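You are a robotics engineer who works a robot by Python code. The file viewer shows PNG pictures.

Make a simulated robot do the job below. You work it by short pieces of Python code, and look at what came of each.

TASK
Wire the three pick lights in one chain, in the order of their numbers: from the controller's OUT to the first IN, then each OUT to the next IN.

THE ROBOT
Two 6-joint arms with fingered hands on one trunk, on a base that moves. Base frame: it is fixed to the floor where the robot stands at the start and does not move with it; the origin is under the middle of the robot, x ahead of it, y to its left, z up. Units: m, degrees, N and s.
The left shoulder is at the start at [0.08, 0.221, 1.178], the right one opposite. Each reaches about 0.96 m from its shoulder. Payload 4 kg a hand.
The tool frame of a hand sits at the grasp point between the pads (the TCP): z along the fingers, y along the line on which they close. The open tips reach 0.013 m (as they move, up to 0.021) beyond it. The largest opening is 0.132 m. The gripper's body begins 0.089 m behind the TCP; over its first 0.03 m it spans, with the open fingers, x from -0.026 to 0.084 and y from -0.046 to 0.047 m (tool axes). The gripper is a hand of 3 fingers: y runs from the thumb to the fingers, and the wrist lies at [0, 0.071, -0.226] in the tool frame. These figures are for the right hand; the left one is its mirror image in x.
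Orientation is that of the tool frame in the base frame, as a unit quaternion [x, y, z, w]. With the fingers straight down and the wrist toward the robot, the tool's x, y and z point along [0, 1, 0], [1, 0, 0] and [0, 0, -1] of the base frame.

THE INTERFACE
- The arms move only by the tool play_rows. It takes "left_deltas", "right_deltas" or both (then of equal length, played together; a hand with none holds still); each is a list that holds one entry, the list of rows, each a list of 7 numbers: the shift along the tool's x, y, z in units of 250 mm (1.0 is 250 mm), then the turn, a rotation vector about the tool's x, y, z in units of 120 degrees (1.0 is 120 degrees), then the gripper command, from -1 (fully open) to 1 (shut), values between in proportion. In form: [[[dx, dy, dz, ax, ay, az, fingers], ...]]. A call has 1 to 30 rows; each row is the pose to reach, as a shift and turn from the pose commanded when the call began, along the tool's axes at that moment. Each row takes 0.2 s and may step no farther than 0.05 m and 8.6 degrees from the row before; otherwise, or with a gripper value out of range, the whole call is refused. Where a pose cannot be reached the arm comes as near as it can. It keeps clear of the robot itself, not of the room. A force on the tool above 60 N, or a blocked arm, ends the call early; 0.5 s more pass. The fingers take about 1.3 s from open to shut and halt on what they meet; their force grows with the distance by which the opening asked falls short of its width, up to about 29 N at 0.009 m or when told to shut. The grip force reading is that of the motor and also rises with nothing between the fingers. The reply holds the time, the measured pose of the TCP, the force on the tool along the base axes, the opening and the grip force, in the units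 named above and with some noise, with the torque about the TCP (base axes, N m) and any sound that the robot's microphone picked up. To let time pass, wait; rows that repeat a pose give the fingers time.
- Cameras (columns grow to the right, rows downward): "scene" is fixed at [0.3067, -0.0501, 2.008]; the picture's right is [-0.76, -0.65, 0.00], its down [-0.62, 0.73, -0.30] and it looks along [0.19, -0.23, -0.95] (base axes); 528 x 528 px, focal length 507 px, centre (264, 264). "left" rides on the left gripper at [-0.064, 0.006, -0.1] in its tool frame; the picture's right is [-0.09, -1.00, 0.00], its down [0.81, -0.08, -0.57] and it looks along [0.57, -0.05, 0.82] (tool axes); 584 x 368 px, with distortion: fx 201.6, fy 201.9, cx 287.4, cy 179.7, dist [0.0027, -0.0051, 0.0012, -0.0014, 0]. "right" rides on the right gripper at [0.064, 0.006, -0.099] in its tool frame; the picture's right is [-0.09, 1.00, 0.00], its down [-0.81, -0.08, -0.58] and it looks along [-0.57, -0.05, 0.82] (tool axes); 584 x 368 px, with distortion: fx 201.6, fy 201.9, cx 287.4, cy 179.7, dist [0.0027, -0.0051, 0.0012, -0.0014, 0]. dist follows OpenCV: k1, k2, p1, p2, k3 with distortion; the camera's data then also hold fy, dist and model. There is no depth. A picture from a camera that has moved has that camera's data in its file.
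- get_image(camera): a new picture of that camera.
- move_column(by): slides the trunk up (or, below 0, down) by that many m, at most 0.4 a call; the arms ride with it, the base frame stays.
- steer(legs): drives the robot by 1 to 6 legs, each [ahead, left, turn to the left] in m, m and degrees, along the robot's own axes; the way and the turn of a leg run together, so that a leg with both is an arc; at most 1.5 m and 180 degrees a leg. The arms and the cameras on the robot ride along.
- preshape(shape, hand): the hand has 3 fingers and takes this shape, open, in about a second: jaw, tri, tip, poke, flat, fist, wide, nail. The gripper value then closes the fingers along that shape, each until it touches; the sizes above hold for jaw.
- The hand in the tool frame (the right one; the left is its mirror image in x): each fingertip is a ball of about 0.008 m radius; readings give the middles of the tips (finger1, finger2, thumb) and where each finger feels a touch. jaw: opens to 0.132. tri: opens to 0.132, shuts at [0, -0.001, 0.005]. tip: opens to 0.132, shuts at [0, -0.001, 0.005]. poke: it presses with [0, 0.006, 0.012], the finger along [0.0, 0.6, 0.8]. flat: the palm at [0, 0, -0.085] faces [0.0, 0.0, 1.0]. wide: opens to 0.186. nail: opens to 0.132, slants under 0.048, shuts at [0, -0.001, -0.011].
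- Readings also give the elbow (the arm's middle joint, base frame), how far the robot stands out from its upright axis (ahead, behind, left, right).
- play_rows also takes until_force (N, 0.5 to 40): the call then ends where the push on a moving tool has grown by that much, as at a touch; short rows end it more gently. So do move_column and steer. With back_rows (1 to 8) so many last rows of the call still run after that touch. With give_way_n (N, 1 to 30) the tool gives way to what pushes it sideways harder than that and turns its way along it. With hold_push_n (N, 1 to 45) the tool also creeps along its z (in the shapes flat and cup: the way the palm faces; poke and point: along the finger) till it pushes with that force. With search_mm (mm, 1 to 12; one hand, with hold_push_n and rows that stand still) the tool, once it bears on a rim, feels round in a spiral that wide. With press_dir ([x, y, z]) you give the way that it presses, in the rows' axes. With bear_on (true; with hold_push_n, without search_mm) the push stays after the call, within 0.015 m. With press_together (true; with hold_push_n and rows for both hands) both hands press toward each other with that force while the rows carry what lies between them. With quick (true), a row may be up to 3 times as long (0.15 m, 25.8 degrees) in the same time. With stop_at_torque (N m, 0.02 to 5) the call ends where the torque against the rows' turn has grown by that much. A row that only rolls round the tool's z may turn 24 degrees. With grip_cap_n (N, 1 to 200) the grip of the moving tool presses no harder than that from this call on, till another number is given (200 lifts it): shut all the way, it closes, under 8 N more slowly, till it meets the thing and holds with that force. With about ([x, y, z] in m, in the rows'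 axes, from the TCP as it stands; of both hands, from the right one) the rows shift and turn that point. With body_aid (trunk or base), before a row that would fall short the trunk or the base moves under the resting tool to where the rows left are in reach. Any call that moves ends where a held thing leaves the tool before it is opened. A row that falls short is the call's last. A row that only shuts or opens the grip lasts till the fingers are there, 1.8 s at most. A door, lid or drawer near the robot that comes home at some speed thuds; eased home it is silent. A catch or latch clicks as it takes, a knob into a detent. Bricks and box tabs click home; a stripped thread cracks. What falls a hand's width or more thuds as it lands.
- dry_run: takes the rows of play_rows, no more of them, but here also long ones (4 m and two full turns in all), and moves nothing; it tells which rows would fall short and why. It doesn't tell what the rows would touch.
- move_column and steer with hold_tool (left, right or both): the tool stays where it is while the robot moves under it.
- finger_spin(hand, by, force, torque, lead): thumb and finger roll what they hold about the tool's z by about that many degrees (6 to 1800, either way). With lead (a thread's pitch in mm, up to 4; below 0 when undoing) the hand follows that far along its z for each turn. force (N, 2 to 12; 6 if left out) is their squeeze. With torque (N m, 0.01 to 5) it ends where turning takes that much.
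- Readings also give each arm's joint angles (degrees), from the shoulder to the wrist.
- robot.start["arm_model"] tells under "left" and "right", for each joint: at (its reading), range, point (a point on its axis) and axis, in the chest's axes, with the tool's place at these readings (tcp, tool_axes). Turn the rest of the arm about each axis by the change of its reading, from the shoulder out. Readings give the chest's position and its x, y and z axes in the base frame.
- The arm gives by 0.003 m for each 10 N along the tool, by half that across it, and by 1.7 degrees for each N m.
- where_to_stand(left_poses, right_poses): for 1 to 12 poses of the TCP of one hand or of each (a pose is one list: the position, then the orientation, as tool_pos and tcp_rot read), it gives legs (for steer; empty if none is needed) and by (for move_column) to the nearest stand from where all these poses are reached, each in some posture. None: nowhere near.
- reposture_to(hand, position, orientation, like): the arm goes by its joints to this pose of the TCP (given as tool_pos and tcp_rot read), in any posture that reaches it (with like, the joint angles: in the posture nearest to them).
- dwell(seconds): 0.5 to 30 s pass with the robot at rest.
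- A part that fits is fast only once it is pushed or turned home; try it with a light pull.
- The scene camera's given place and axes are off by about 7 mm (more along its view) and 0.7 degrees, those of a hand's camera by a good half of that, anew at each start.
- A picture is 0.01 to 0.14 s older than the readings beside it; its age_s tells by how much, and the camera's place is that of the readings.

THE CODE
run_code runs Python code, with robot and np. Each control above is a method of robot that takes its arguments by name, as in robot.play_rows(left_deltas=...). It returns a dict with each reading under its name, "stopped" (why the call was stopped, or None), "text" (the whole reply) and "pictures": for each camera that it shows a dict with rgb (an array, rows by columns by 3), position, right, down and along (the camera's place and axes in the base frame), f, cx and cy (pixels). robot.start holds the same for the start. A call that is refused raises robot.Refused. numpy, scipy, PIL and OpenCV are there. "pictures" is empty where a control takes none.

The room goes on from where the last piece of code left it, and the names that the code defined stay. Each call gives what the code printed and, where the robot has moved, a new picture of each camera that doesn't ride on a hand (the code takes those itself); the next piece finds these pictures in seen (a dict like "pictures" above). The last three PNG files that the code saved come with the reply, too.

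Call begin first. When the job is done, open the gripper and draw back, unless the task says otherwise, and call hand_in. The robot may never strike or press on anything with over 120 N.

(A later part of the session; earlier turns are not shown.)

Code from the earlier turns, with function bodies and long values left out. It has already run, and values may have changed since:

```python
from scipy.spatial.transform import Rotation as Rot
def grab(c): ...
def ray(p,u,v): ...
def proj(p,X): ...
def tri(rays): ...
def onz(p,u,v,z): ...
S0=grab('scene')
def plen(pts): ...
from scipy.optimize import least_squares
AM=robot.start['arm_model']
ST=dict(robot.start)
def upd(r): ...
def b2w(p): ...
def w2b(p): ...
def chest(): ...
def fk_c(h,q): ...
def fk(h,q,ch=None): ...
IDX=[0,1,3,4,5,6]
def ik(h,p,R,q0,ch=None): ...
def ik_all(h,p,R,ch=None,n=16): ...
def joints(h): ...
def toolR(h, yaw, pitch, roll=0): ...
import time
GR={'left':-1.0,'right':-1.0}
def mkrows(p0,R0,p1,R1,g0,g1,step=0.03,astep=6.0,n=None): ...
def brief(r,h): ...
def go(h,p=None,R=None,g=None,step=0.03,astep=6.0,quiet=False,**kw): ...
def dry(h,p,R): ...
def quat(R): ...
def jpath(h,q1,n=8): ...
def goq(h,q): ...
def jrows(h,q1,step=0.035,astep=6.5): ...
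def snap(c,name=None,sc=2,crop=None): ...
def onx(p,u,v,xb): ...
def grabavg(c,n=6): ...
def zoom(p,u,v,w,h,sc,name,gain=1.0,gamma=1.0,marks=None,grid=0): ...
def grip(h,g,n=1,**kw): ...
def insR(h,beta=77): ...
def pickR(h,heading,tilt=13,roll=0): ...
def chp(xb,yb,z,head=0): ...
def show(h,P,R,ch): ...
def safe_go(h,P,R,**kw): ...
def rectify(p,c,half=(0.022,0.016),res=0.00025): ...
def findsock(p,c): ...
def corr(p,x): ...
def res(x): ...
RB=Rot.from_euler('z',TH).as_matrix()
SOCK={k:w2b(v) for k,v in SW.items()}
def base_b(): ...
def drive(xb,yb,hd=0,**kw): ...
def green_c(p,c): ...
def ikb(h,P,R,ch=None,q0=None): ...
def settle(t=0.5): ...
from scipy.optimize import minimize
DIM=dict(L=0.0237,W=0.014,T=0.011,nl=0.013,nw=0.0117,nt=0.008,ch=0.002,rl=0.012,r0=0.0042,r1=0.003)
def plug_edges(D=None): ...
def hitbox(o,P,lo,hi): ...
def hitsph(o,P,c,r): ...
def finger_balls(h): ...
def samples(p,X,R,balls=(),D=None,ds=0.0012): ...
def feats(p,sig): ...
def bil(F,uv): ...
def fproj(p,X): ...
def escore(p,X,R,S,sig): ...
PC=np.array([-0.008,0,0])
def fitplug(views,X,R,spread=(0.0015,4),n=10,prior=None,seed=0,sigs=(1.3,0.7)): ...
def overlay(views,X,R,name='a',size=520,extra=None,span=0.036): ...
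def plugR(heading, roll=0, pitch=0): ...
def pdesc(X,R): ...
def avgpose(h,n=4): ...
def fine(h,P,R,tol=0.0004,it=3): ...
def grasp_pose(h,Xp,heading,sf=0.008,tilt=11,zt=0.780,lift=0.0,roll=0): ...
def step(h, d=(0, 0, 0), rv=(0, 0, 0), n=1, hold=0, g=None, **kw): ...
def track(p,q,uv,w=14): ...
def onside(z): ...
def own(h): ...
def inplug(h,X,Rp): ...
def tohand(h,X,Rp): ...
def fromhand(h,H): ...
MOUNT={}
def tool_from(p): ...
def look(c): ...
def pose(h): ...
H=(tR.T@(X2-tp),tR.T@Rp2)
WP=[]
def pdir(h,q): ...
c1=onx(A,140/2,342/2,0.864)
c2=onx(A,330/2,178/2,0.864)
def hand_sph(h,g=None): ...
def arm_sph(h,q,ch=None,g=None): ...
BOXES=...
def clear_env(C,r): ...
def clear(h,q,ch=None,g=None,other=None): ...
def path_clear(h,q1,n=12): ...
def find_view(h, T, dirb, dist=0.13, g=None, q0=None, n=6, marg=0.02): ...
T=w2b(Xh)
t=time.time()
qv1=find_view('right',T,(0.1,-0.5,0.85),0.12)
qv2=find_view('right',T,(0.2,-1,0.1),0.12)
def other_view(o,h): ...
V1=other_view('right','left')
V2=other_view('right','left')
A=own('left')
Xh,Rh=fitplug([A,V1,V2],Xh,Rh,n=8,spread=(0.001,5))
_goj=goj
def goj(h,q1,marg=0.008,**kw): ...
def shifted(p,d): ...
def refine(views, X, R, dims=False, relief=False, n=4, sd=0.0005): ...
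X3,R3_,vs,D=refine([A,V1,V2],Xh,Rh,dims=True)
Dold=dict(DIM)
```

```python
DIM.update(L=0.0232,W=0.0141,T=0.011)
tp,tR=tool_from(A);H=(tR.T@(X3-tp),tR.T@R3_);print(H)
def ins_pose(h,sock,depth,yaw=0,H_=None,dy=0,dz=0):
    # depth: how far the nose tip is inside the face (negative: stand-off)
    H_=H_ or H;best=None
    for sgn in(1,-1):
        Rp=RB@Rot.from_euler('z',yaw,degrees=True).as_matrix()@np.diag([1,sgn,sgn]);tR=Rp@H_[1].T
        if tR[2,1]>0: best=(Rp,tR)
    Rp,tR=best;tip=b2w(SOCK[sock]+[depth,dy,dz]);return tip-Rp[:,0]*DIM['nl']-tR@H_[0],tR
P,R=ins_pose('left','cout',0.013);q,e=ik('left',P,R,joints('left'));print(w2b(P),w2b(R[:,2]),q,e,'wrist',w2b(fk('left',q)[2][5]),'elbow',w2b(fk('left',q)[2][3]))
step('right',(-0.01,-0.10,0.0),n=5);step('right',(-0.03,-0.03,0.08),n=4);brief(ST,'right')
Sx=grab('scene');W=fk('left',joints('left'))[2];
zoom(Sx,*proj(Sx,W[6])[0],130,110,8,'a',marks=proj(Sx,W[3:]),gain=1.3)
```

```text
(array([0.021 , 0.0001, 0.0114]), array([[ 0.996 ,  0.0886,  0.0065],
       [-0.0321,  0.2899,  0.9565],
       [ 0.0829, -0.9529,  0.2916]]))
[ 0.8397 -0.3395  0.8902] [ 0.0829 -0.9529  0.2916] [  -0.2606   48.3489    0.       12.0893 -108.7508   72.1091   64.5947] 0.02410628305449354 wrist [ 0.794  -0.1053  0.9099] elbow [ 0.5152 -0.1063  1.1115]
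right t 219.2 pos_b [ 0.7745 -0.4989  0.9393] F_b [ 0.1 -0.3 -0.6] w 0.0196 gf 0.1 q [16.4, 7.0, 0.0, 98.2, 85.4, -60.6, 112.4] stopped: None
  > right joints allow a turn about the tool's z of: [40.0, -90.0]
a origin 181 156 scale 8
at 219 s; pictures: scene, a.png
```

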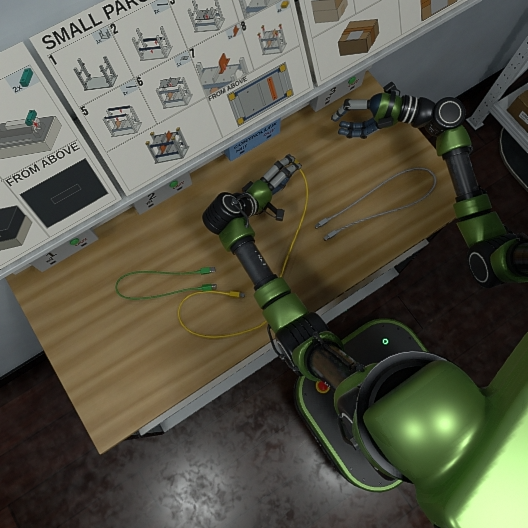

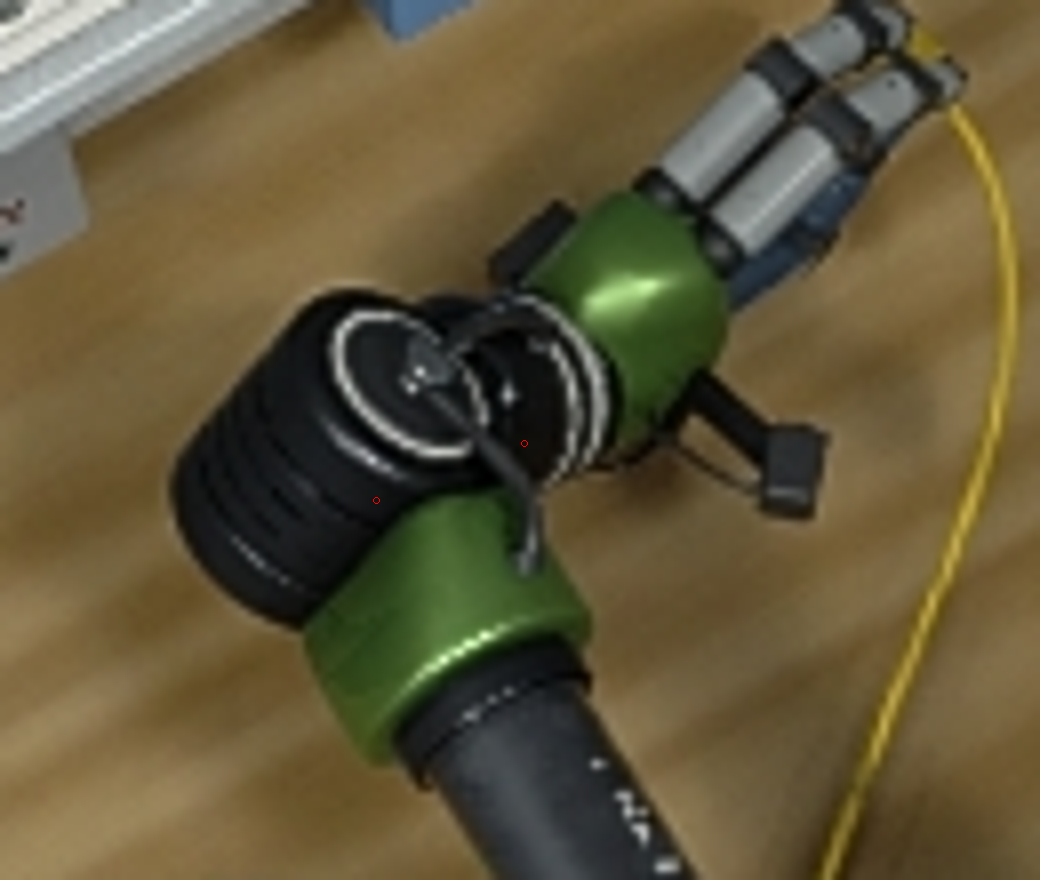

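```python
qv=find_view('right',np.array([0.75,-0.22,0.92]),(0.18,-1,0.05),0.30)
goj('right',qv);settle();V=look('right')
tp,tR=pose('left');W=fk('left',joints('left'))[2]
print(w2b(V['position']),w2b(W[3:]))
M=[tp+tR@np.array([x,y,z]) for x in(0.028,0.05) for y,z in((0,-0.09),(0,-0.14),(0.071,-0.226))]
zoom(V,*proj(V,W[6])[0],150,130,7,'a',marks=proj(V,np.array(M+list(W[5:]))),gain=1.6,gamma=0.7,grid=10);print(proj(V,np.array(M+list(W[5:]))).round(0))
```

```text
view [  9.  19.   0.  79.  75. -87. 102.] cost 0.00 cam rel [ 0.053 -0.295  0.015] clear [0.037 0.032] path [0.037 0.032]
right t 220.8 pos_b [ 0.7494 -0.4366  0.8608] F_b [-0.6 -0.2 -0.5] w 0.0196 gf 0.1 q [8.9, 18.5, 0.0, 80.8, 74.9, -87.4, 102.1] stopped: None
  > right joints allow a turn about the tool's z of: [60.0, -40.0]
[ 0.8027 -0.5148  0.936 ] [[ 0.3756 -0.1138  0.9934]
 [ 0.4858 -0.119   0.9582]
 [ 0.718  -0.1302  0.9639]
 [ 0.7272 -0.183   0.9189]]
a origin 40 139 scale 7
[[130. 164.]
 [124. 169.]
 [ 57. 205.]
 [114. 144.]
 [110. 153.]
 [ 43. 191.]
 [ 75. 225.]
 [115. 204.]]
at 221 s; pictures: scene, a.png
```

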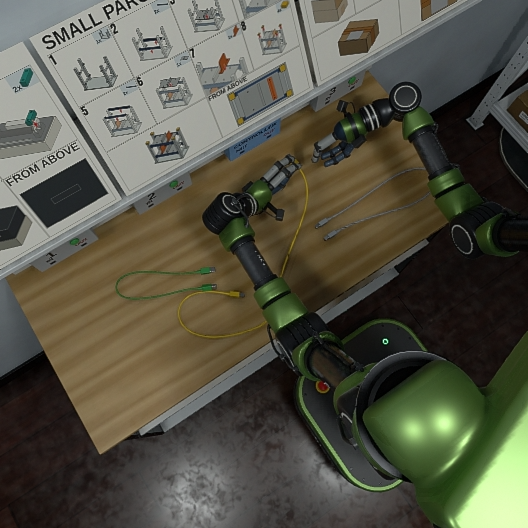

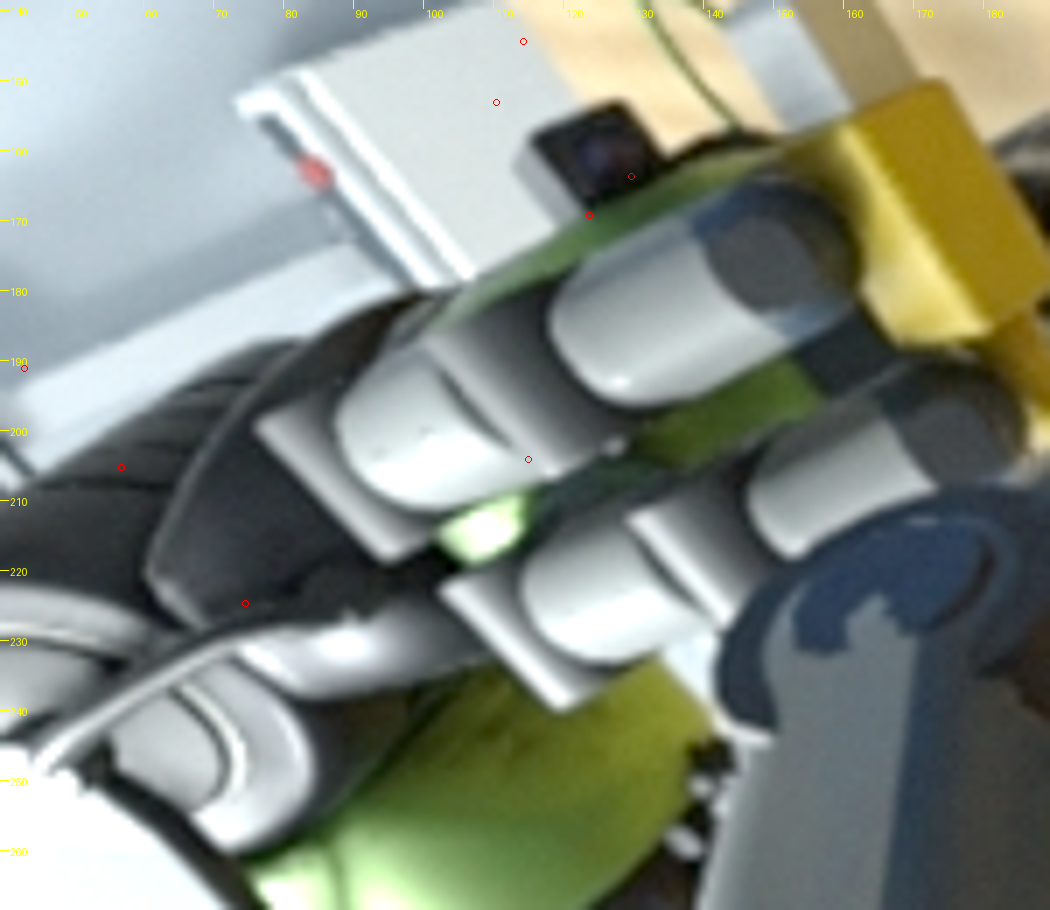

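```python
_hs=hand_sph
def hand_sph(h,g=None):
    L=_hs(h,g);L[-1,3]=0.045;L[-2,3]=0.034;L[-3,3]=0.034;return L
step('right',(-0.03,-0.10,0.06),n=5)
P,R=ins_pose('left','cout',0.013,yaw=4)
for cz in(1.16,1.2,1.24):
    cp,cR=chest();ch=(np.r_[cp[:2],cz],cR);q,e=ik('left',P,R,joints('left'),ch);W=fk('left',q,ch)[2];print(cz,q.round(0),round(e,4),w2b(W[5]),w2b(W[3]),np.round(clear('left',q,ch),3))
print(ST['stands out'],base_b())
```

```text
1.16 [  -1.   35.    0.   63. -114.   85.  101.] 0.0 [ 0.8019 -0.1085  0.892 ] [ 0.4582 -0.1067  0.8771] [0.001 0.192]
1.2 [  -1.   36.    0.   56. -114.   82.   95.] 0.0 [ 0.8019 -0.1085  0.8919] [ 0.4589 -0.1067  0.9176] [0.001 0.181]
1.24 [  -1.   37.    0.   47. -112.   79.   88.] 0.0 [ 0.8019 -0.1085  0.8919] [ 0.4654 -0.1068  0.9636] [0.001 0.174]
[0.659, 0.29, 0.295, 0.453] (array([ 0.1294, -0.3263]), 0.6499999999999986)
at 223 s; pictures: scene
```

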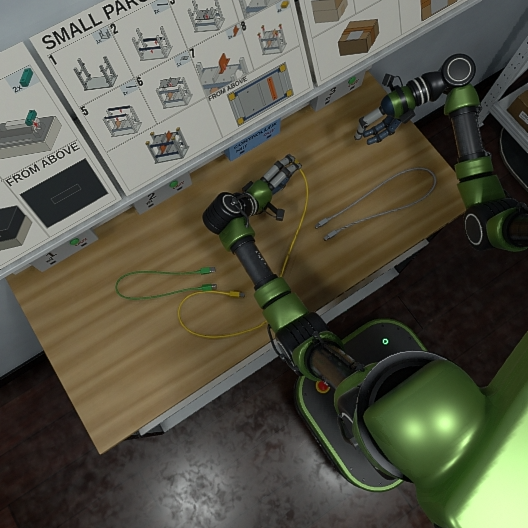

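```python
r=upd(robot.move_column(by=-0.11,hold_tool='both'));brief(r,'right');print(clear('right',joints('right')))
P,R=ins_pose('left','cout',-0.02,yaw=4)
safe_go('left',P,R,step=0.012,astep=3);settle();print(clear('left',joints('left')))
Pe,Re=ins_pose('left','cout',0.0,yaw=4)
qv=find_view('right',SOCK['cout']+[-0.012,0,0],(-0.35,-0.5,0.8),0.12)
p,Rr,_=fk('right',qv);print(w2b(p).round(3),w2b(Rr[:,2]).round(2))
```

```text
right t 225.0 pos_b [ 0.7201 -0.5349  0.922 ] F_b [-0.4  0.5 -0.6] w 0.0196 gf 0.0 q [20.8, 25.4, 0.0, 100.5, 82.0, -103.9, 125.9] stopped: None
(np.float64(0.052632713636992706), np.float64(0.14612581167523492))
left t 226.7 pos_b [ 0.8071 -0.3413  0.8886] F_b [ 0.8  0.5 -1. ] w 0.0086 gf 29.3 q [-0.7, 28.3, 0.0, 65.9, -113.9, 82.8, 97.1] stopped: None
  > left joints allow a turn about the tool's z of: [170.0, -60.0]
(np.float64(0.03044996555934412), np.float64(0.17081062515771764))
view [  -6.   23.    0.  106.   30. -100.   78.] cost 0.23 cam rel [-0.05  -0.071  0.108] clear [0.024 0.029] path [0.024 0.029]
[ 0.812 -0.446  0.885] [ 0.64 -0.08 -0.76]
at 227 s; pictures: scene
```

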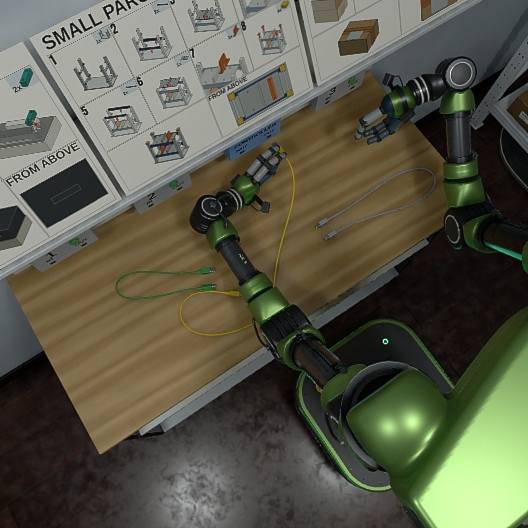

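```python
def sock_pts(k):
    o=[]
    for t in np.linspace(-1,1,7): o+=[(0,t*.00625,.0043),(0,t*.00625,-.0043),(0,.00625,t*.0043),(0,-.00625,t*.0043)]
    return (SOCK[k]+np.array(o))@RB.T
def anchor(p,k):
    # shift the camera so that the seen sockets fall on their known places
    ks=[k]+[j for j in SOCK if j!=k and abs(SOCK[j][1]-SOCK[k][1])<0.1]
    for j in ks:
        f=findsock(p,SOCK[j])
        if f is not None and np.linalg.norm(f[1]-SOCK[j])<0.004:
            o,d=ray(p,*f[0]);e=b2w(SOCK[j])-o;e-=d*(e@d);q=dict(p);q['position']=p['position']+e
            if 'balls' in p: q['balls']=p['balls']
            print('  anchor',p['cam'],j,(w2b(e)*1000).round(1));return q
    print('  anchor',p['cam'],'no socket seen');return p
def rel(k,X,Rp):
    tip=w2b(X+Rp[:,0]*DIM['nl'])-SOCK[k];e=Rot.from_matrix(RB.T@Rp).as_euler('ZYX',degrees=True)
    print('  tip-socket mm (depth,left,up)',(tip*1000).round(2),'yaw %.1f pitch %.1f roll %.1f'%(e[0],-e[1],(e[2]+90)%180-90));return tip,np.array([(e[2]+90)%180-90,e[1],e[0]])
def measure(h,k,both=True,name='a'):
    o='left' if h=='right' else 'right';settle()
    A=anchor(own(h),k);tp,tR=tool_from(A);X,Rp=tp+tR@H[0],tR@H[1];print('by own camera:');t0=rel(k,X,Rp)
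    vs=[A]
    if both:
        V=anchor(other_view(o,h),k);X,Rp,vs,_=refine([A,V],X,Rp,n=3,sd=0.00015);print('by both:');t0=rel(k,X,Rp)
    overlay(vs,X,Rp,name=name,size=600,span=0.042,extra=sock_pts(k));return t0
goj('right',qv)
P,R=ins_pose('left','cout',-0.009,yaw=4)
go('left',P,R,step=0.004)
t0=measure('left','cout')
```

```text
right t 230.5 pos_b [ 0.8123 -0.4461  0.8839] F_b [ 0.   0.3 -0.1] w 0.0196 gf 0.0 q [-6.1, 23.3, 0.0, 106.4, 30.0, -100.3, 77.7] stopped: None
  > right joints allow a turn about the tool's z of: [90.0, -20.0]
left t 231.4 pos_b [ 0.8163 -0.3435  0.8907] F_b [-0.1  0.1 -0.1] w 0.0086 gf 29.3 q [-0.9, 30.3, 0.0, 62.6, -113.5, 82.0, 95.7] stopped: None
  > left joints allow a turn about the tool's z of: [160.0, -50.0]
  anchor left cout [-0.8 -1.2 -0.4]
by own camera:
  tip-socket mm (depth,left,up) [-10.6   -2.77   0.16] yaw 4.1 pitch 0.2 roll -0.3
  anchor right cout [0.3 0.1 0.2]
refine -71.4 view shifts px [-0.2 -0.2] 
by both:
  tip-socket mm (depth,left,up) [-11.32  -1.31  -0.15] yaw 3.5 pitch 0.2 roll 3.9
at 232 s; pictures: scene, a.png
```

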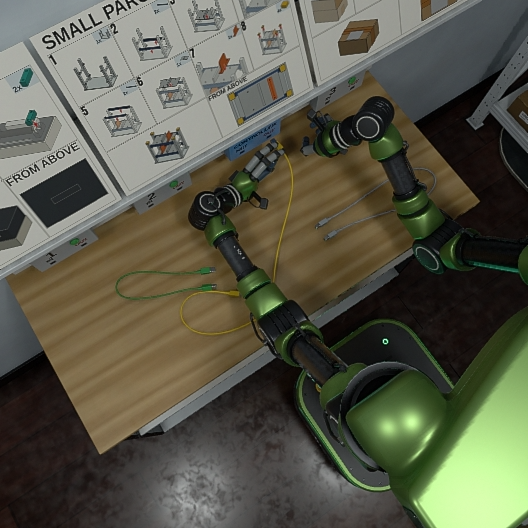

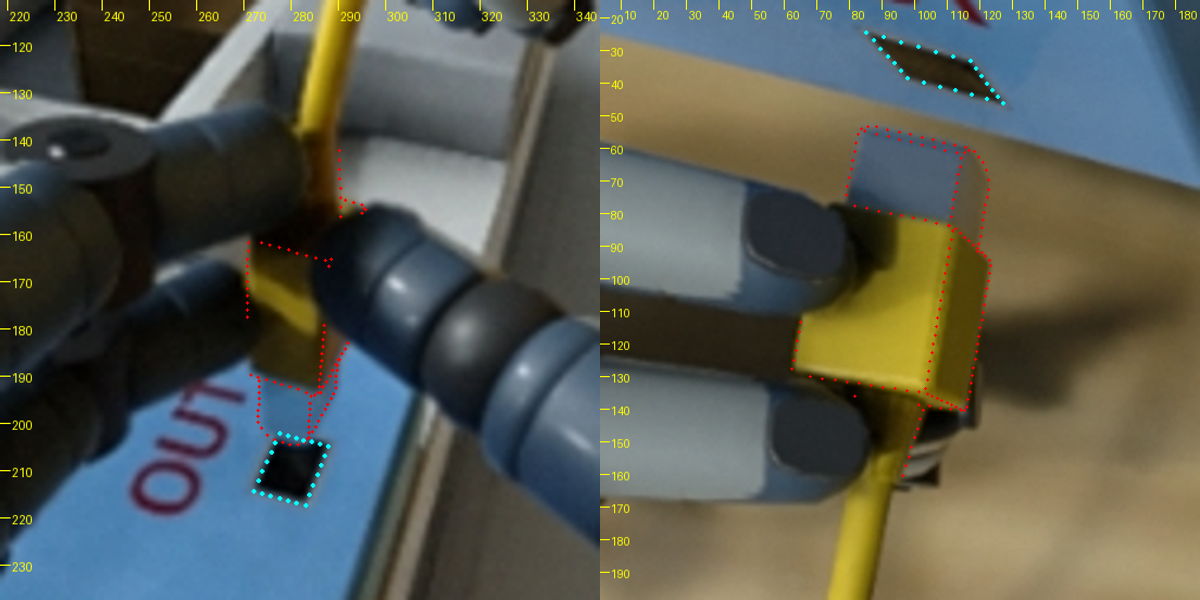

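```python
def measure(h,k,both=True,name='a',update=True):
    global H,LAST
    o='left' if h=='right' else 'right';settle()
    A=anchor(own(h),k);tp,tR=tool_from(A);X,Rp=tp+tR@H[0],tR@H[1];print('by own camera:');t0=rel(k,X,Rp)
    vs=[A]
    if both:
        V=anchor(other_view(o,h),k);X,Rp,vs,_=refine([A,V],X,Rp,n=4,sd=0.00015);print('by both:');t0=rel(k,X,Rp)
        if update: H=(tR.T@(X-tp),tR.T@Rp)
    LAST=(vs,X,Rp)
    overlay(vs,X,Rp,name=name,size=600,span=0.036,extra=sock_pts(k));return t0
def correct(h,t0,depth,yaw,gain=1.0,n=3,**kw):
    tip,e=t0;rv=np.array([-e[0],-e[1],yaw-e[2]])*gain;d=np.array([depth,0,0])-tip
    about=H[0]+H[1][:,0]*DIM['nl']
    return step(h,d,rv,n=n,about=[float(x) for x in about],**kw)
correct('left',t0,-0.003,3.5,gain=0.8)
t0=measure('left','cout')
```

```text
anchor left no socket seen
by own camera:
  tip-socket mm (depth,left,up) [ 0.57 -0.63  0.88] yaw 3.9 pitch -0.0 roll -3.2
  anchor right no socket seen
refine -73.3 view shifts px [0.1 0.2] 
by both:
  tip-socket mm (depth,left,up) [-1.54  0.5   0.03] yaw 2.9 pitch 0.6 roll 2.3
at 233 s; pictures: scene, a.png
```

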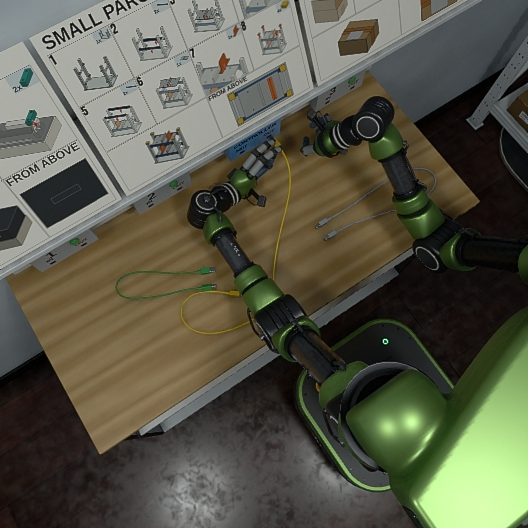

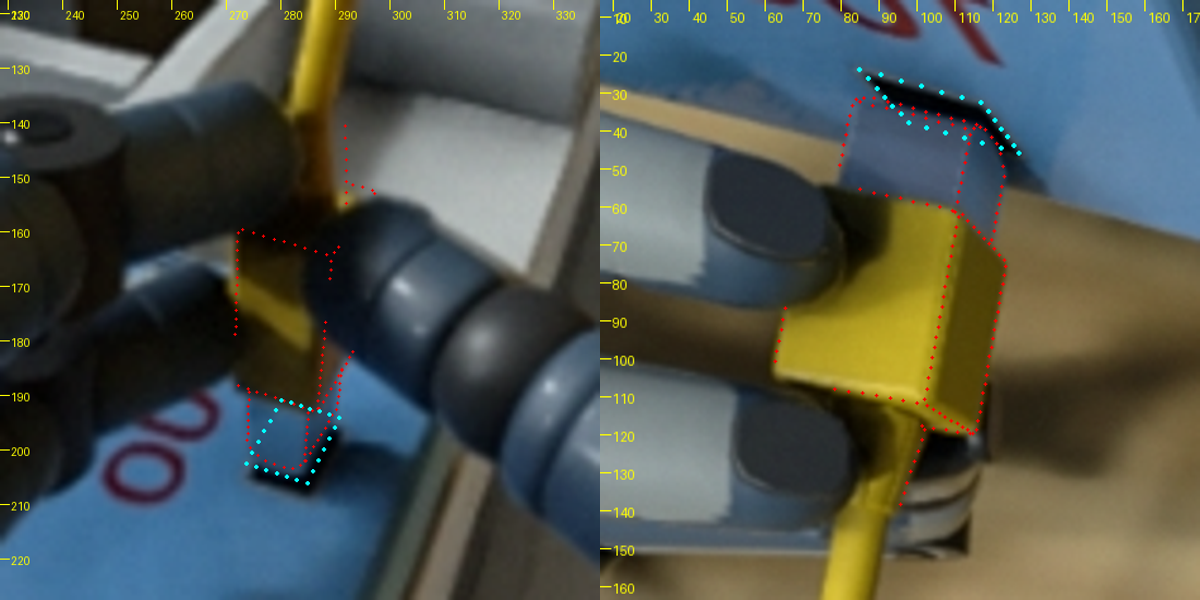

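```python
about=[float(x) for x in H[0]+H[1][:,0]*DIM['nl']]
step('left',(0,-0.0002,-0.0002),(-1.5,0,0),n=1,about=about)
p0=pose('left')[0]
r=step('left',(0.010,0,0),n=10,until_force=5);brief(r,'left');print('moved',w2b(pose('left')[0]-p0)*1000,ST.get('left_touch'))
t0=measure('left','cout')
```

```text
left t 236.3 pos_b [ 0.8334 -0.3415  0.8891] F_b [-3.7  1.   0.1] w 0.0086 gf 29.5 q [-0.8, 34.9, 0.0, 51.7, -108.2, 80.3, 89.8] stopped: None
  > left joints allow a turn about the tool's z of: [140.0, -30.0]
moved [ 8.3367  0.4914 -1.4234] [[-0.0112, 0.0041, 0.0072], [0.0109, 0.0085, 0.0045], [-0.0008, -0.0035, 0.0025]]
  anchor left no socket seen
by own camera:
  tip-socket mm (depth,left,up) [ 5.07  1.72 -1.29] yaw 2.6 pitch 0.4 roll 0.9
  anchor right no socket seen
refine -67.6 view shifts px [-0.1 -0. ] 
by both:
  tip-socket mm (depth,left,up) [ 6.3  -0.26  0.64] yaw 1.1 pitch 3.2 roll 2.8
at 237 s; pictures: scene, a.png
```

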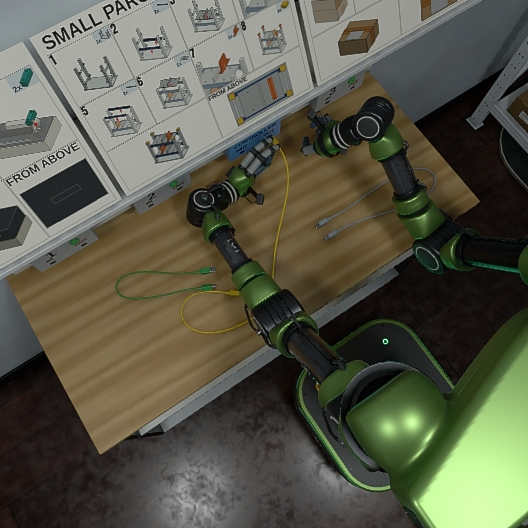

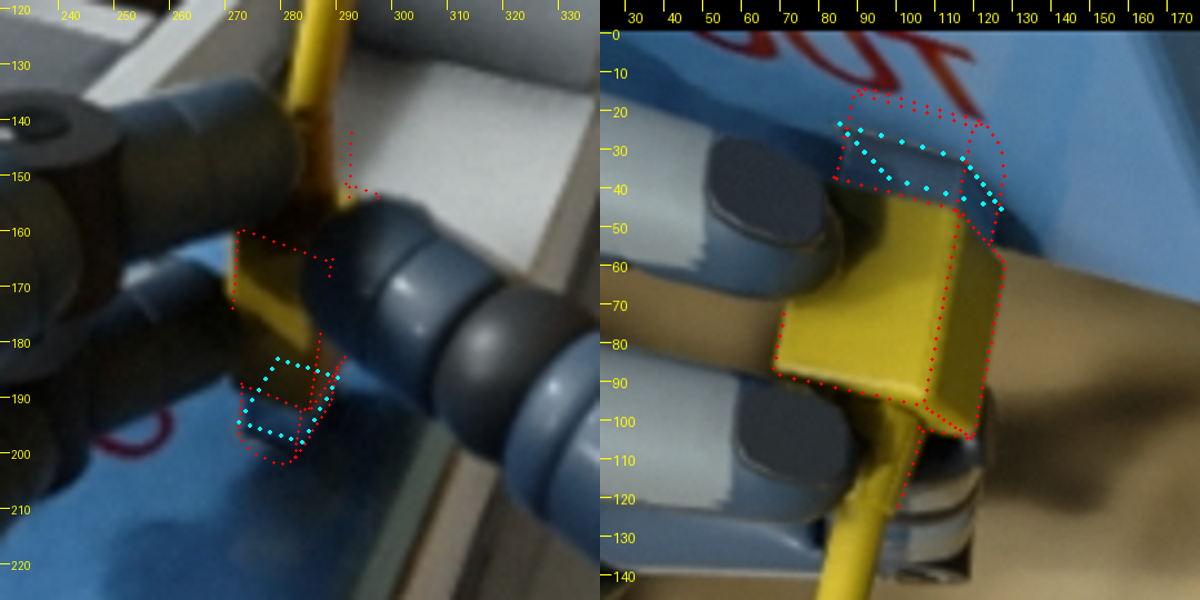

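```python
p0=pose('left')[0]
r=step('left',(0.010,0,0.0005),n=10,until_force=15);brief(r,'left');print('moved',w2b(pose('left')[0]-p0)*1000,ST.get('left_touch'),'torque',w2b(ST['left_ft_torque']))
print(clear('left',joints('left')))
t0=measure('left','cout',update=False);brief(ST,'left')
```

```text
left t 239.2 pos_b [ 0.8412 -0.3424  0.8899] F_b [-12.2   2.5   0.5] w 0.0087 gf 28.6 q [-0.8, 37.1, 0.0, 47.8, -107.9, 80.0, 88.0] stopped: None
  > left joints allow a turn about the tool's z of: [130.0, -20.0] | heard: snap
moved [ 7.7616 -0.9141  0.7061] [[-0.0105, 0.0041, 0.0071], [0.0107, 0.007, 0.005], [0.0002, -0.0026, 0.003]] torque [-0.0033 -0.0948 -0.07  ]
(np.float64(0.0021464352150097985), np.float64(0.047753107037298174))
  anchor left no socket seen
by own camera:
  tip-socket mm (depth,left,up) [14.13 -1.28  1.25] yaw 0.9 pitch 3.2 roll 2.8
  anchor right no socket seen
refine -57.6 view shifts px [-0.   0.1] 
by both:
  tip-socket mm (depth,left,up) [13.23 -0.99  0.59] yaw 1.7 pitch 2.5 roll 6.1
left t 239.7 pos_b [ 0.8413 -0.3424  0.8898] F_b [-12.4   2.    0.1] w 0.0087 gf 29.1 q [-0.8, 37.2, 0.0, 47.7, -107.9, 80.0, 88.0] stopped: None
at 240 s; pictures: scene, a.png
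```

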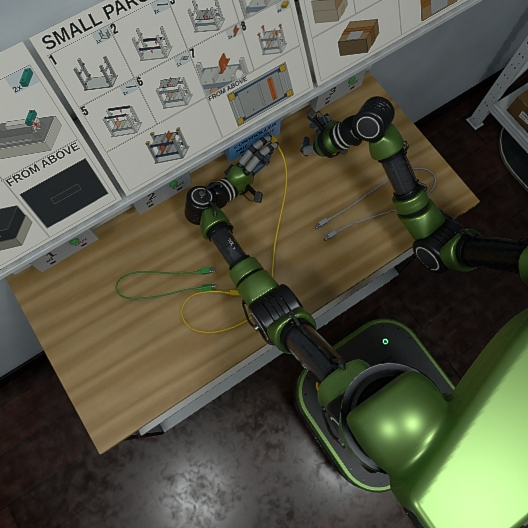

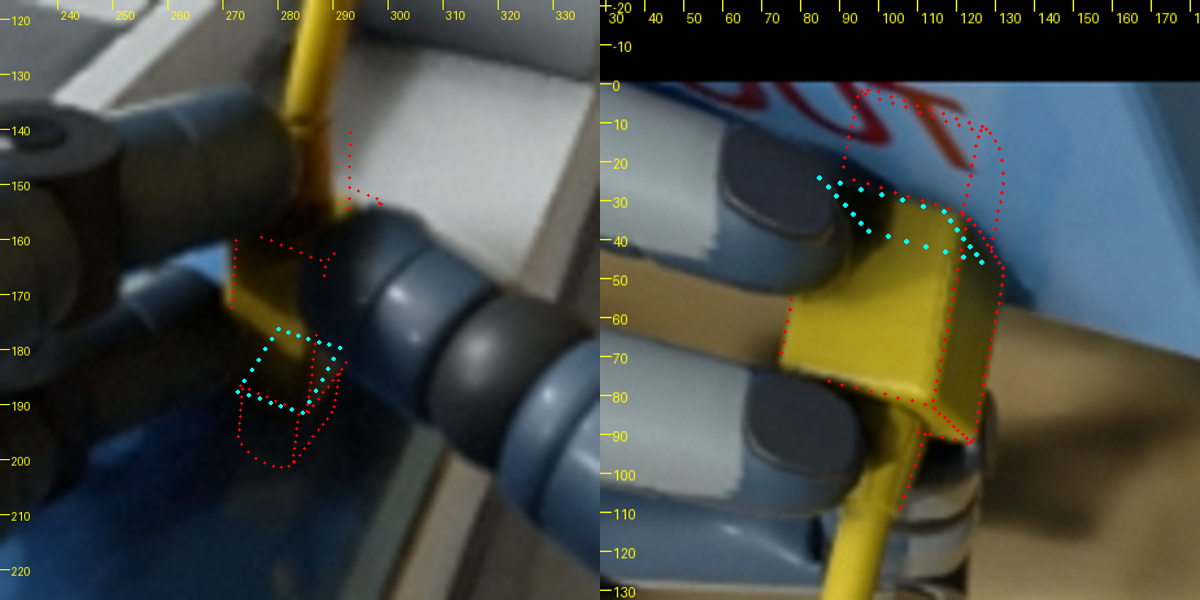

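```python
def force(h): settle();return w2b(ST[h+'_wrist_force']).round(1)
def pulltest(h):
    for i in range(7):
        step(h,(-0.0008,0,0));F=force(h);print('  pull',F,w2b(pose(h)[0]).round(4))
        if F[0]>3.0: break
    step(h,(0.0006,0,0));print('  rest',force(h))
pulltest('left')
grip('left',0.6)
step('left',(-0.004,0,0));
tp,tR=pose('left');d=w2b(-tR[:,2])*0.05+[-0.008,0,0]
r=step('left',d,n=6,until_force=6);brief(r,'left')
settle();V=look('right');A=look('left')
Xs=b2w(SOCK['cout']);Rs=RB.copy()
overlay([A,V],Xs,Rs,size=600,span=0.04)
```

```text
pull [-12.2   3.    0.4] [ 0.8412 -0.3423  0.8898]
  pull [-8.8  1.9 -0.3] [ 0.8412 -0.3422  0.8899]
  pull [-7.   0.7  0.1] [ 0.8406 -0.3409  0.8888]
  pull [-6.1  2.7 -0.9] [ 0.8406 -0.3409  0.8888]
  pull [-2.5  2.3 -1.3] [ 0.84   -0.3409  0.8896]
  pull [-2.2  2.3 -1.3] [ 0.84   -0.3409  0.8896]
  pull [ 0.6  1.8 -2.4] [ 0.8397 -0.341   0.8899]
  rest [-2.1  2.7 -0.5]
left g 0.6 w 0.0287 gf 0.2 tips [[-0.0123, 0.0207, 0.005], [0.0116, 0.0209, 0.0048], [0.0002, -0.023, 0.0042]] F [ 0.8 -0.4  0.3] None []
left t 251.3 pos_b [ 0.8205 -0.2959  0.872 ] F_b [0.2 0.2 0.4] w 0.0278 gf 0.1 q [3.7, 32.8, 0.0, 52.4, -108.1, 84.1, 87.1] stopped: None
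  > left joints allow a turn about the tool's z of: [140.0, -30.0]
at 252 s; pictures: scene, a.png
```

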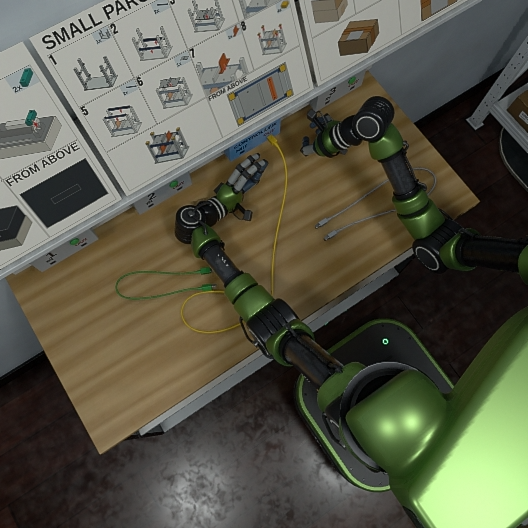

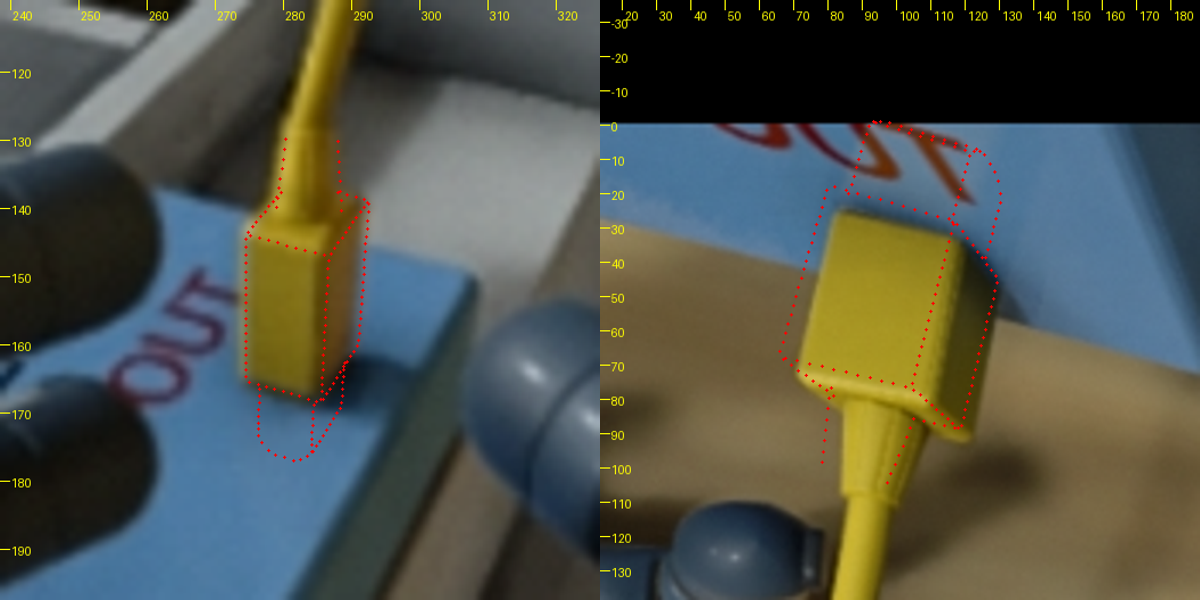

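```python
def nonose(fn):
    def g(*a,**k):
        P,Tn,Wt=fn(*a,**k);m=P[:,0]<1e-5;return P[m],Tn[m],Wt[m]
    return g
samples_all=samples
def seated(views,k,name='a'):
    global samples
    samples=nonose(samples_all)
    try:
        X,Rp=fitplug(views,b2w(SOCK[k]+[-0.001,0,0]),RB.copy(),n=4,spread=(0.0007,2))
        X,Rp,vs,_=refine(views,X,Rp,relief=True,n=2,sd=0.0003);rel(k,X,Rp);overlay(vs,X,Rp,name=name,size=500,span=0.03,extra=sock_pts(k))
    finally: samples=samples_all
seated([V,A],'cout')
```

```text
fit scores [np.float64(-75.3), np.float64(-75.3), np.float64(-75.3), np.float64(-75.3)] spread deg [np.float64(0.2), np.float64(0.1), np.float64(0.4)]
refine -77.0 view shifts px [-0.6  0.3] 
  tip-socket mm (depth,left,up) [11.33  0.24 -0.9 ] yaw 2.3 pitch 0.3 roll 2.8
at 252 s; pictures: a.png
```

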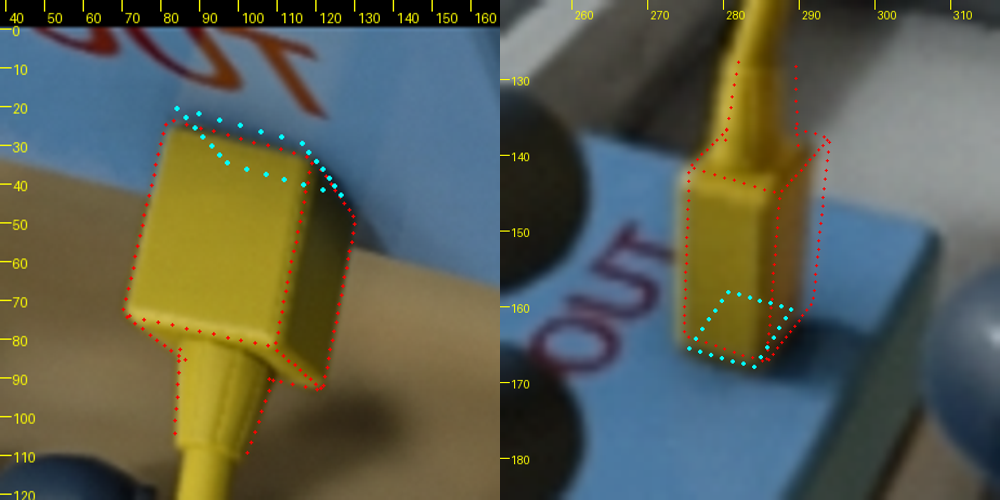

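```python
step('left',(-0.07,0.04,0.07),n=6)
step('right',(-0.08,-0.06,0.06),n=6)
r=upd(robot.move_column(by=0.16,hold_tool='both'))
goj('right',[20,-10,0,118,58,-78,45])
qL=np.array([25,-5,0,112,-140,85,-20.]);print(w2b(fk('left',qL)[0]))
goj('left',qL)
S1=grab('scene');zoom(S1,230,270,240,200,4,'a',gain=1.3,grid=20)
```

```text
right t 260.4 pos_b [ 0.6958 -0.5745  0.9548] F_b [ 0.8 -0.3 -0.5] w 0.0196 gf 0.1 q [20.3, -9.9, 0.0, 118.1, 58.5, -78.4, 45.0] stopped: None
  > right joints allow a turn about the tool's z of: [100.0, -240.0]
[ 0.5647 -0.0708  0.8635]
left t 264.9 pos_b [ 0.5647 -0.0701  0.8645] F_b [-0.1  0.2  0. ] w 0.0278 gf 0.1 q [25.0, -5.5, 0.0, 112.9, -140.1, 85.2, -19.7] stopped: None
  > left joints allow a turn about the tool's z of: [60.0, -30.0]
a origin 110 170 scale 4
at 265 s; pictures: scene, a.png
```

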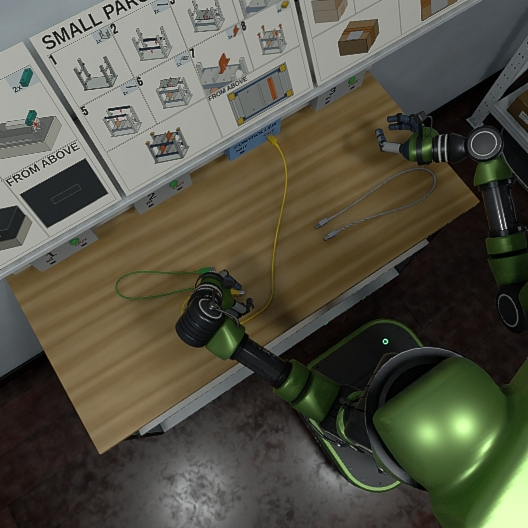

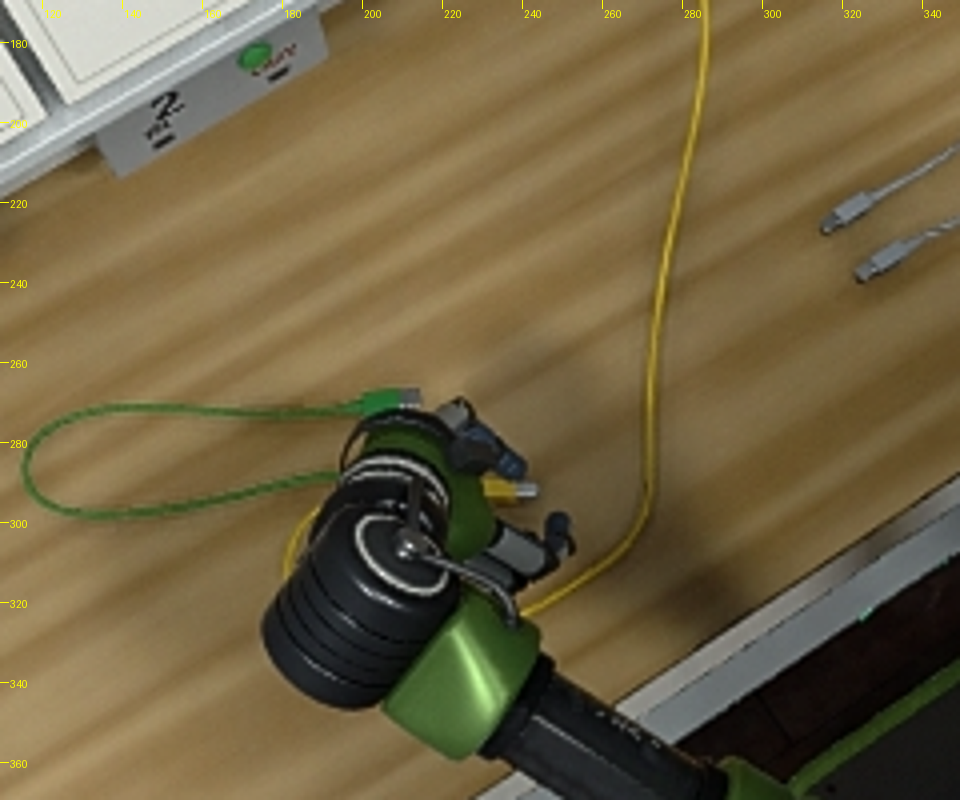

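```python
obs={'1in':(158,789),'1out':(251,734),'2in':(453,615),'2out':(539,566),'net':(727,455),'cout':(807,409),'3in':(981,308),'3out':(1056,263)}
PW=[b2w(SOCK[k]) for k in obs]+[b2w((0.516,0.023,0.7877)),b2w((0.6271,-0.3362,0.787))];UV=np.array(list(obs.values())+[(662,1020),(947,681)])/3-1/3
s=least_squares(lambda x:np.r_[(proj(corr(S0,x),np.array(PW))-UV).ravel()/0.5,x[:3]/0.007,x[3:]/0.012],np.zeros(6),x_scale=0.001);CS=s.x;print(CS,np.abs(s.fun[:20]).max()*0.5)
def scene(): return corr(grab('scene'),CS)
S1=scene();a=w2b(onz(S1,110+518/4,170+490/4,0.788));b=w2b(onz(S1,110+485/4,170+489/4,0.788));print(a,b)
safe_go('left',b2w(a+[0.012,0.018,0.06]),pickR('left',-125,8));settle();A=own('left')
safe_go('left',b2w(a+[-0.012,0.022,0.045]),pickR('left',-125,8,15));settle();B=own('left')
zoom(A,292,184,584,368,2,'left')
overlay([A,B],b2w(a),plugR(-125),size=600,span=0.045)
```

```text
[-0.0034  0.0083 -0.0031 -0.0025  0.0081  0.0076] 0.5379180527996255
[ 0.5881 -0.0791  0.788 ] [ 0.6    -0.0625  0.788 ]
left t 266.6 pos_b [ 0.6019 -0.0625  0.8471] F_b [0.9 0.7 0.6] w 0.0278 gf 0.0 q [17.1, -1.5, 0.0, 109.5, -144.6, 86.6, -45.3] stopped: None
  > left joints allow a turn about the tool's z of: [50.0, -30.0]
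left t 268.2 pos_b [ 0.5759 -0.0558  0.8347] F_b [ 0.8  0.7 -1.1] w 0.0278 gf 0.1 q [27.4, -10.1, 0.0, 111.4, -128.1, 80.5, -59.9] stopped: None
  > left joints allow a turn about the tool's z of: [50.0, -50.0]
left origin 0 0 scale 2
at 269 s; pictures: scene, left.png, a.png
```

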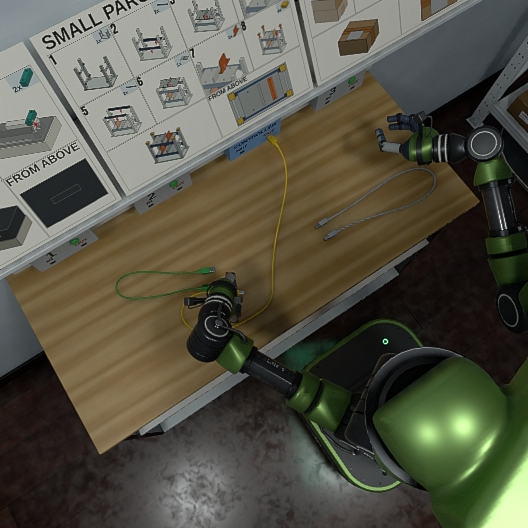

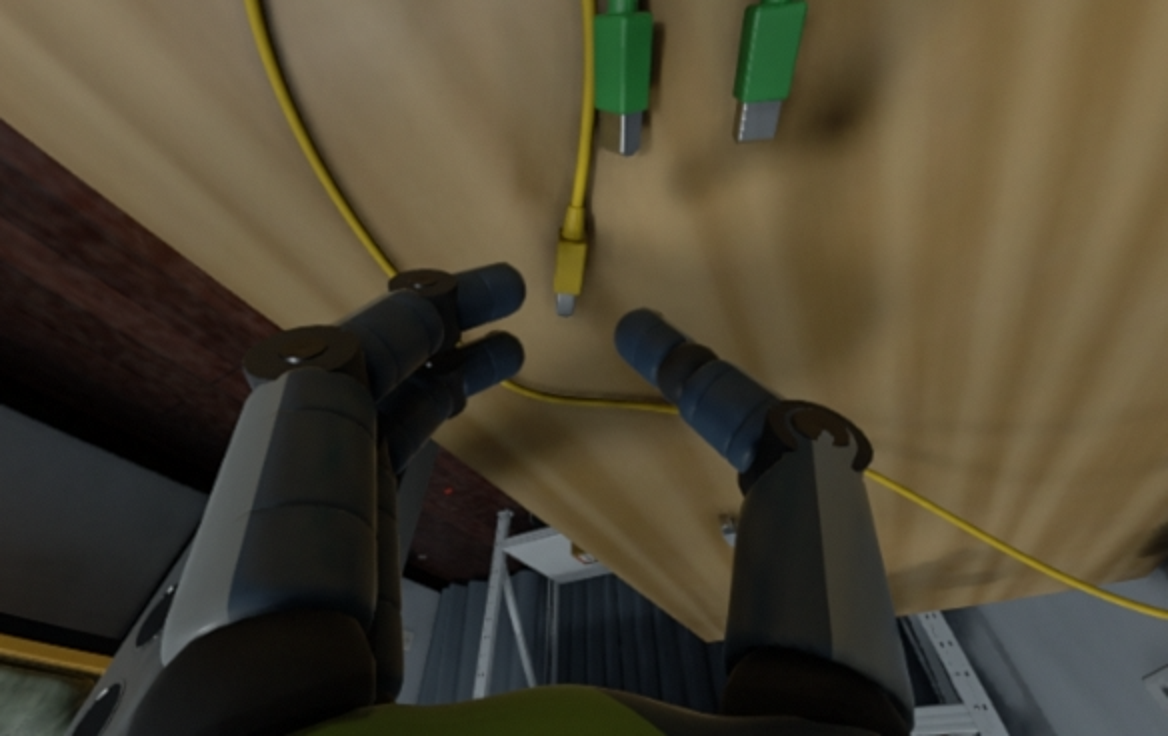

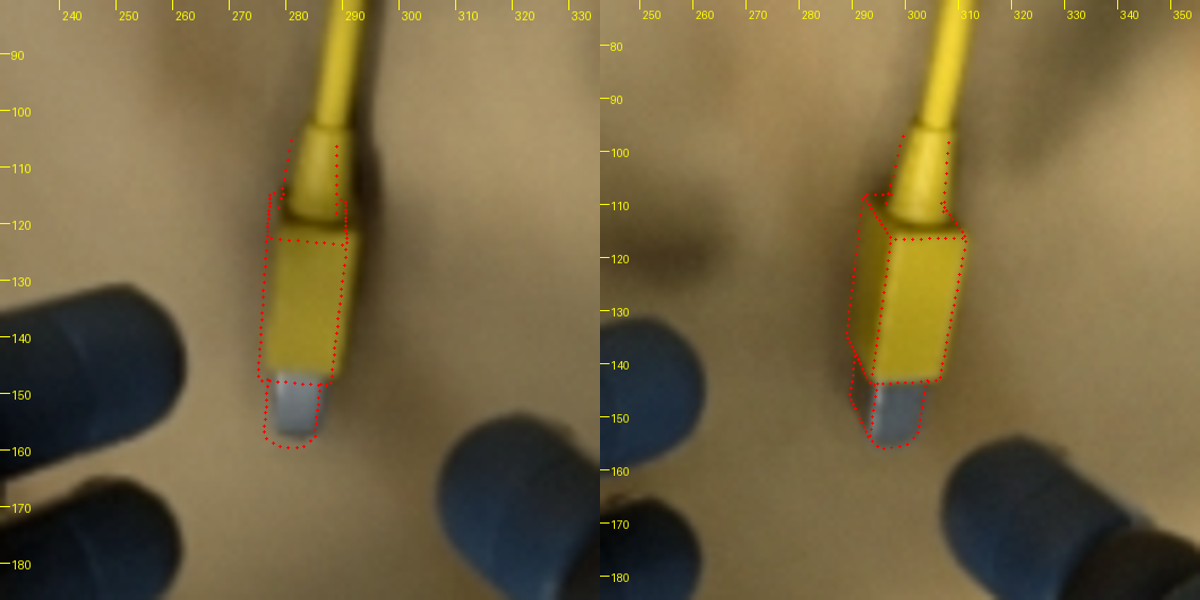

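```python
ZT=0.7808
def heading_of(Rp): f=w2b(Rp[:,0]);return np.degrees(np.arctan2(f[1],f[0]))
def approach(h,X,Rp,sf=0.0065,tilt=8,prior=None,roll=0,name='a'):
    prior=prior or onside(ZT+0.007)
    hd=heading_of(Rp);P,R=grasp_pose(h,X,hd,sf,tilt,ZT,lift=0.02,roll=roll)
    if safe_go(h,P,R,quiet=True) is None: return
    P,R=grasp_pose(h,X,hd,sf,tilt,ZT,lift=0.003,roll=roll);go(h,P,R,step=0.006,quiet=True);settle()
    A=own(h);X,Rp=fitplug([A],X,Rp,n=3,spread=(0.0007,2),prior=prior);pdesc(X,Rp);hd=heading_of(Rp)
    P,R=grasp_pose(h,X,hd,sf,tilt,ZT,lift=0.002,roll=roll);go(h,P,R,quiet=True)
    r=step(h,(0,0,-0.005),n=7,until_force=1.5);settle();print(r['stopped'],ST.get(h+'_touch'),w2b(ST[h+'_wrist_force']).round(1))
    A=own(h);X,Rp=fitplug([A],X,Rp,n=3,spread=(0.0007,2),prior=prior);pdesc(X,Rp);inplug(h,X,Rp);overlay([A],X,Rp,size=450,name=name)
    return X,Rp
X,Rp=fitplug([A,B],b2w(a),plugR(-125),n=4,prior=lambda a,b:((a[2]-0.7878)/0.001)**2);pdesc(X,Rp)
X,Rp=approach('left',X,Rp)
```

```text
fit scores [np.float64(-66.0), np.float64(-65.4), np.float64(-65.4), np.float64(-65.4)] spread deg [np.float64(2.7), np.float64(2.7), np.float64(2.7)]
plug front [ 0.5888 -0.0789  0.7876] heading -127.5 pitch 3.9 roll(0=on side) 0.3
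fit scores [np.float64(-37.0), np.float64(-37.0), np.float64(-37.0)] spread deg [np.float64(0.0), np.float64(0.0)]
plug front [ 0.5885 -0.0791  0.7878] heading -126.4 pitch 0.2 roll(0=on side) 0.1
stopped in row 4 (left hand): the force on the tool changed by as much as was asked; the commanded pose now lies on the row's line, as far along as the tool got [[-0.016, 0.0197, 0.0137], None, None] [-0.8 -0.   3.4]
fit scores [np.float64(-37.1), np.float64(-37.1), np.float64(-37.1)] spread deg [np.float64(0.0), np.float64(0.1)]
plug front [ 0.5895 -0.0782  0.7878] heading -126.6 pitch 0.2 roll(0=on side) 0.0
tips in plug frame (mm; fwd, wide, thin) [[-31.2, 2.5, 21.1], [-7.5, 6.0, 21.1], [-19.2, 5.0, -22.7]]
at 273 s; pictures: scene, a.png
```

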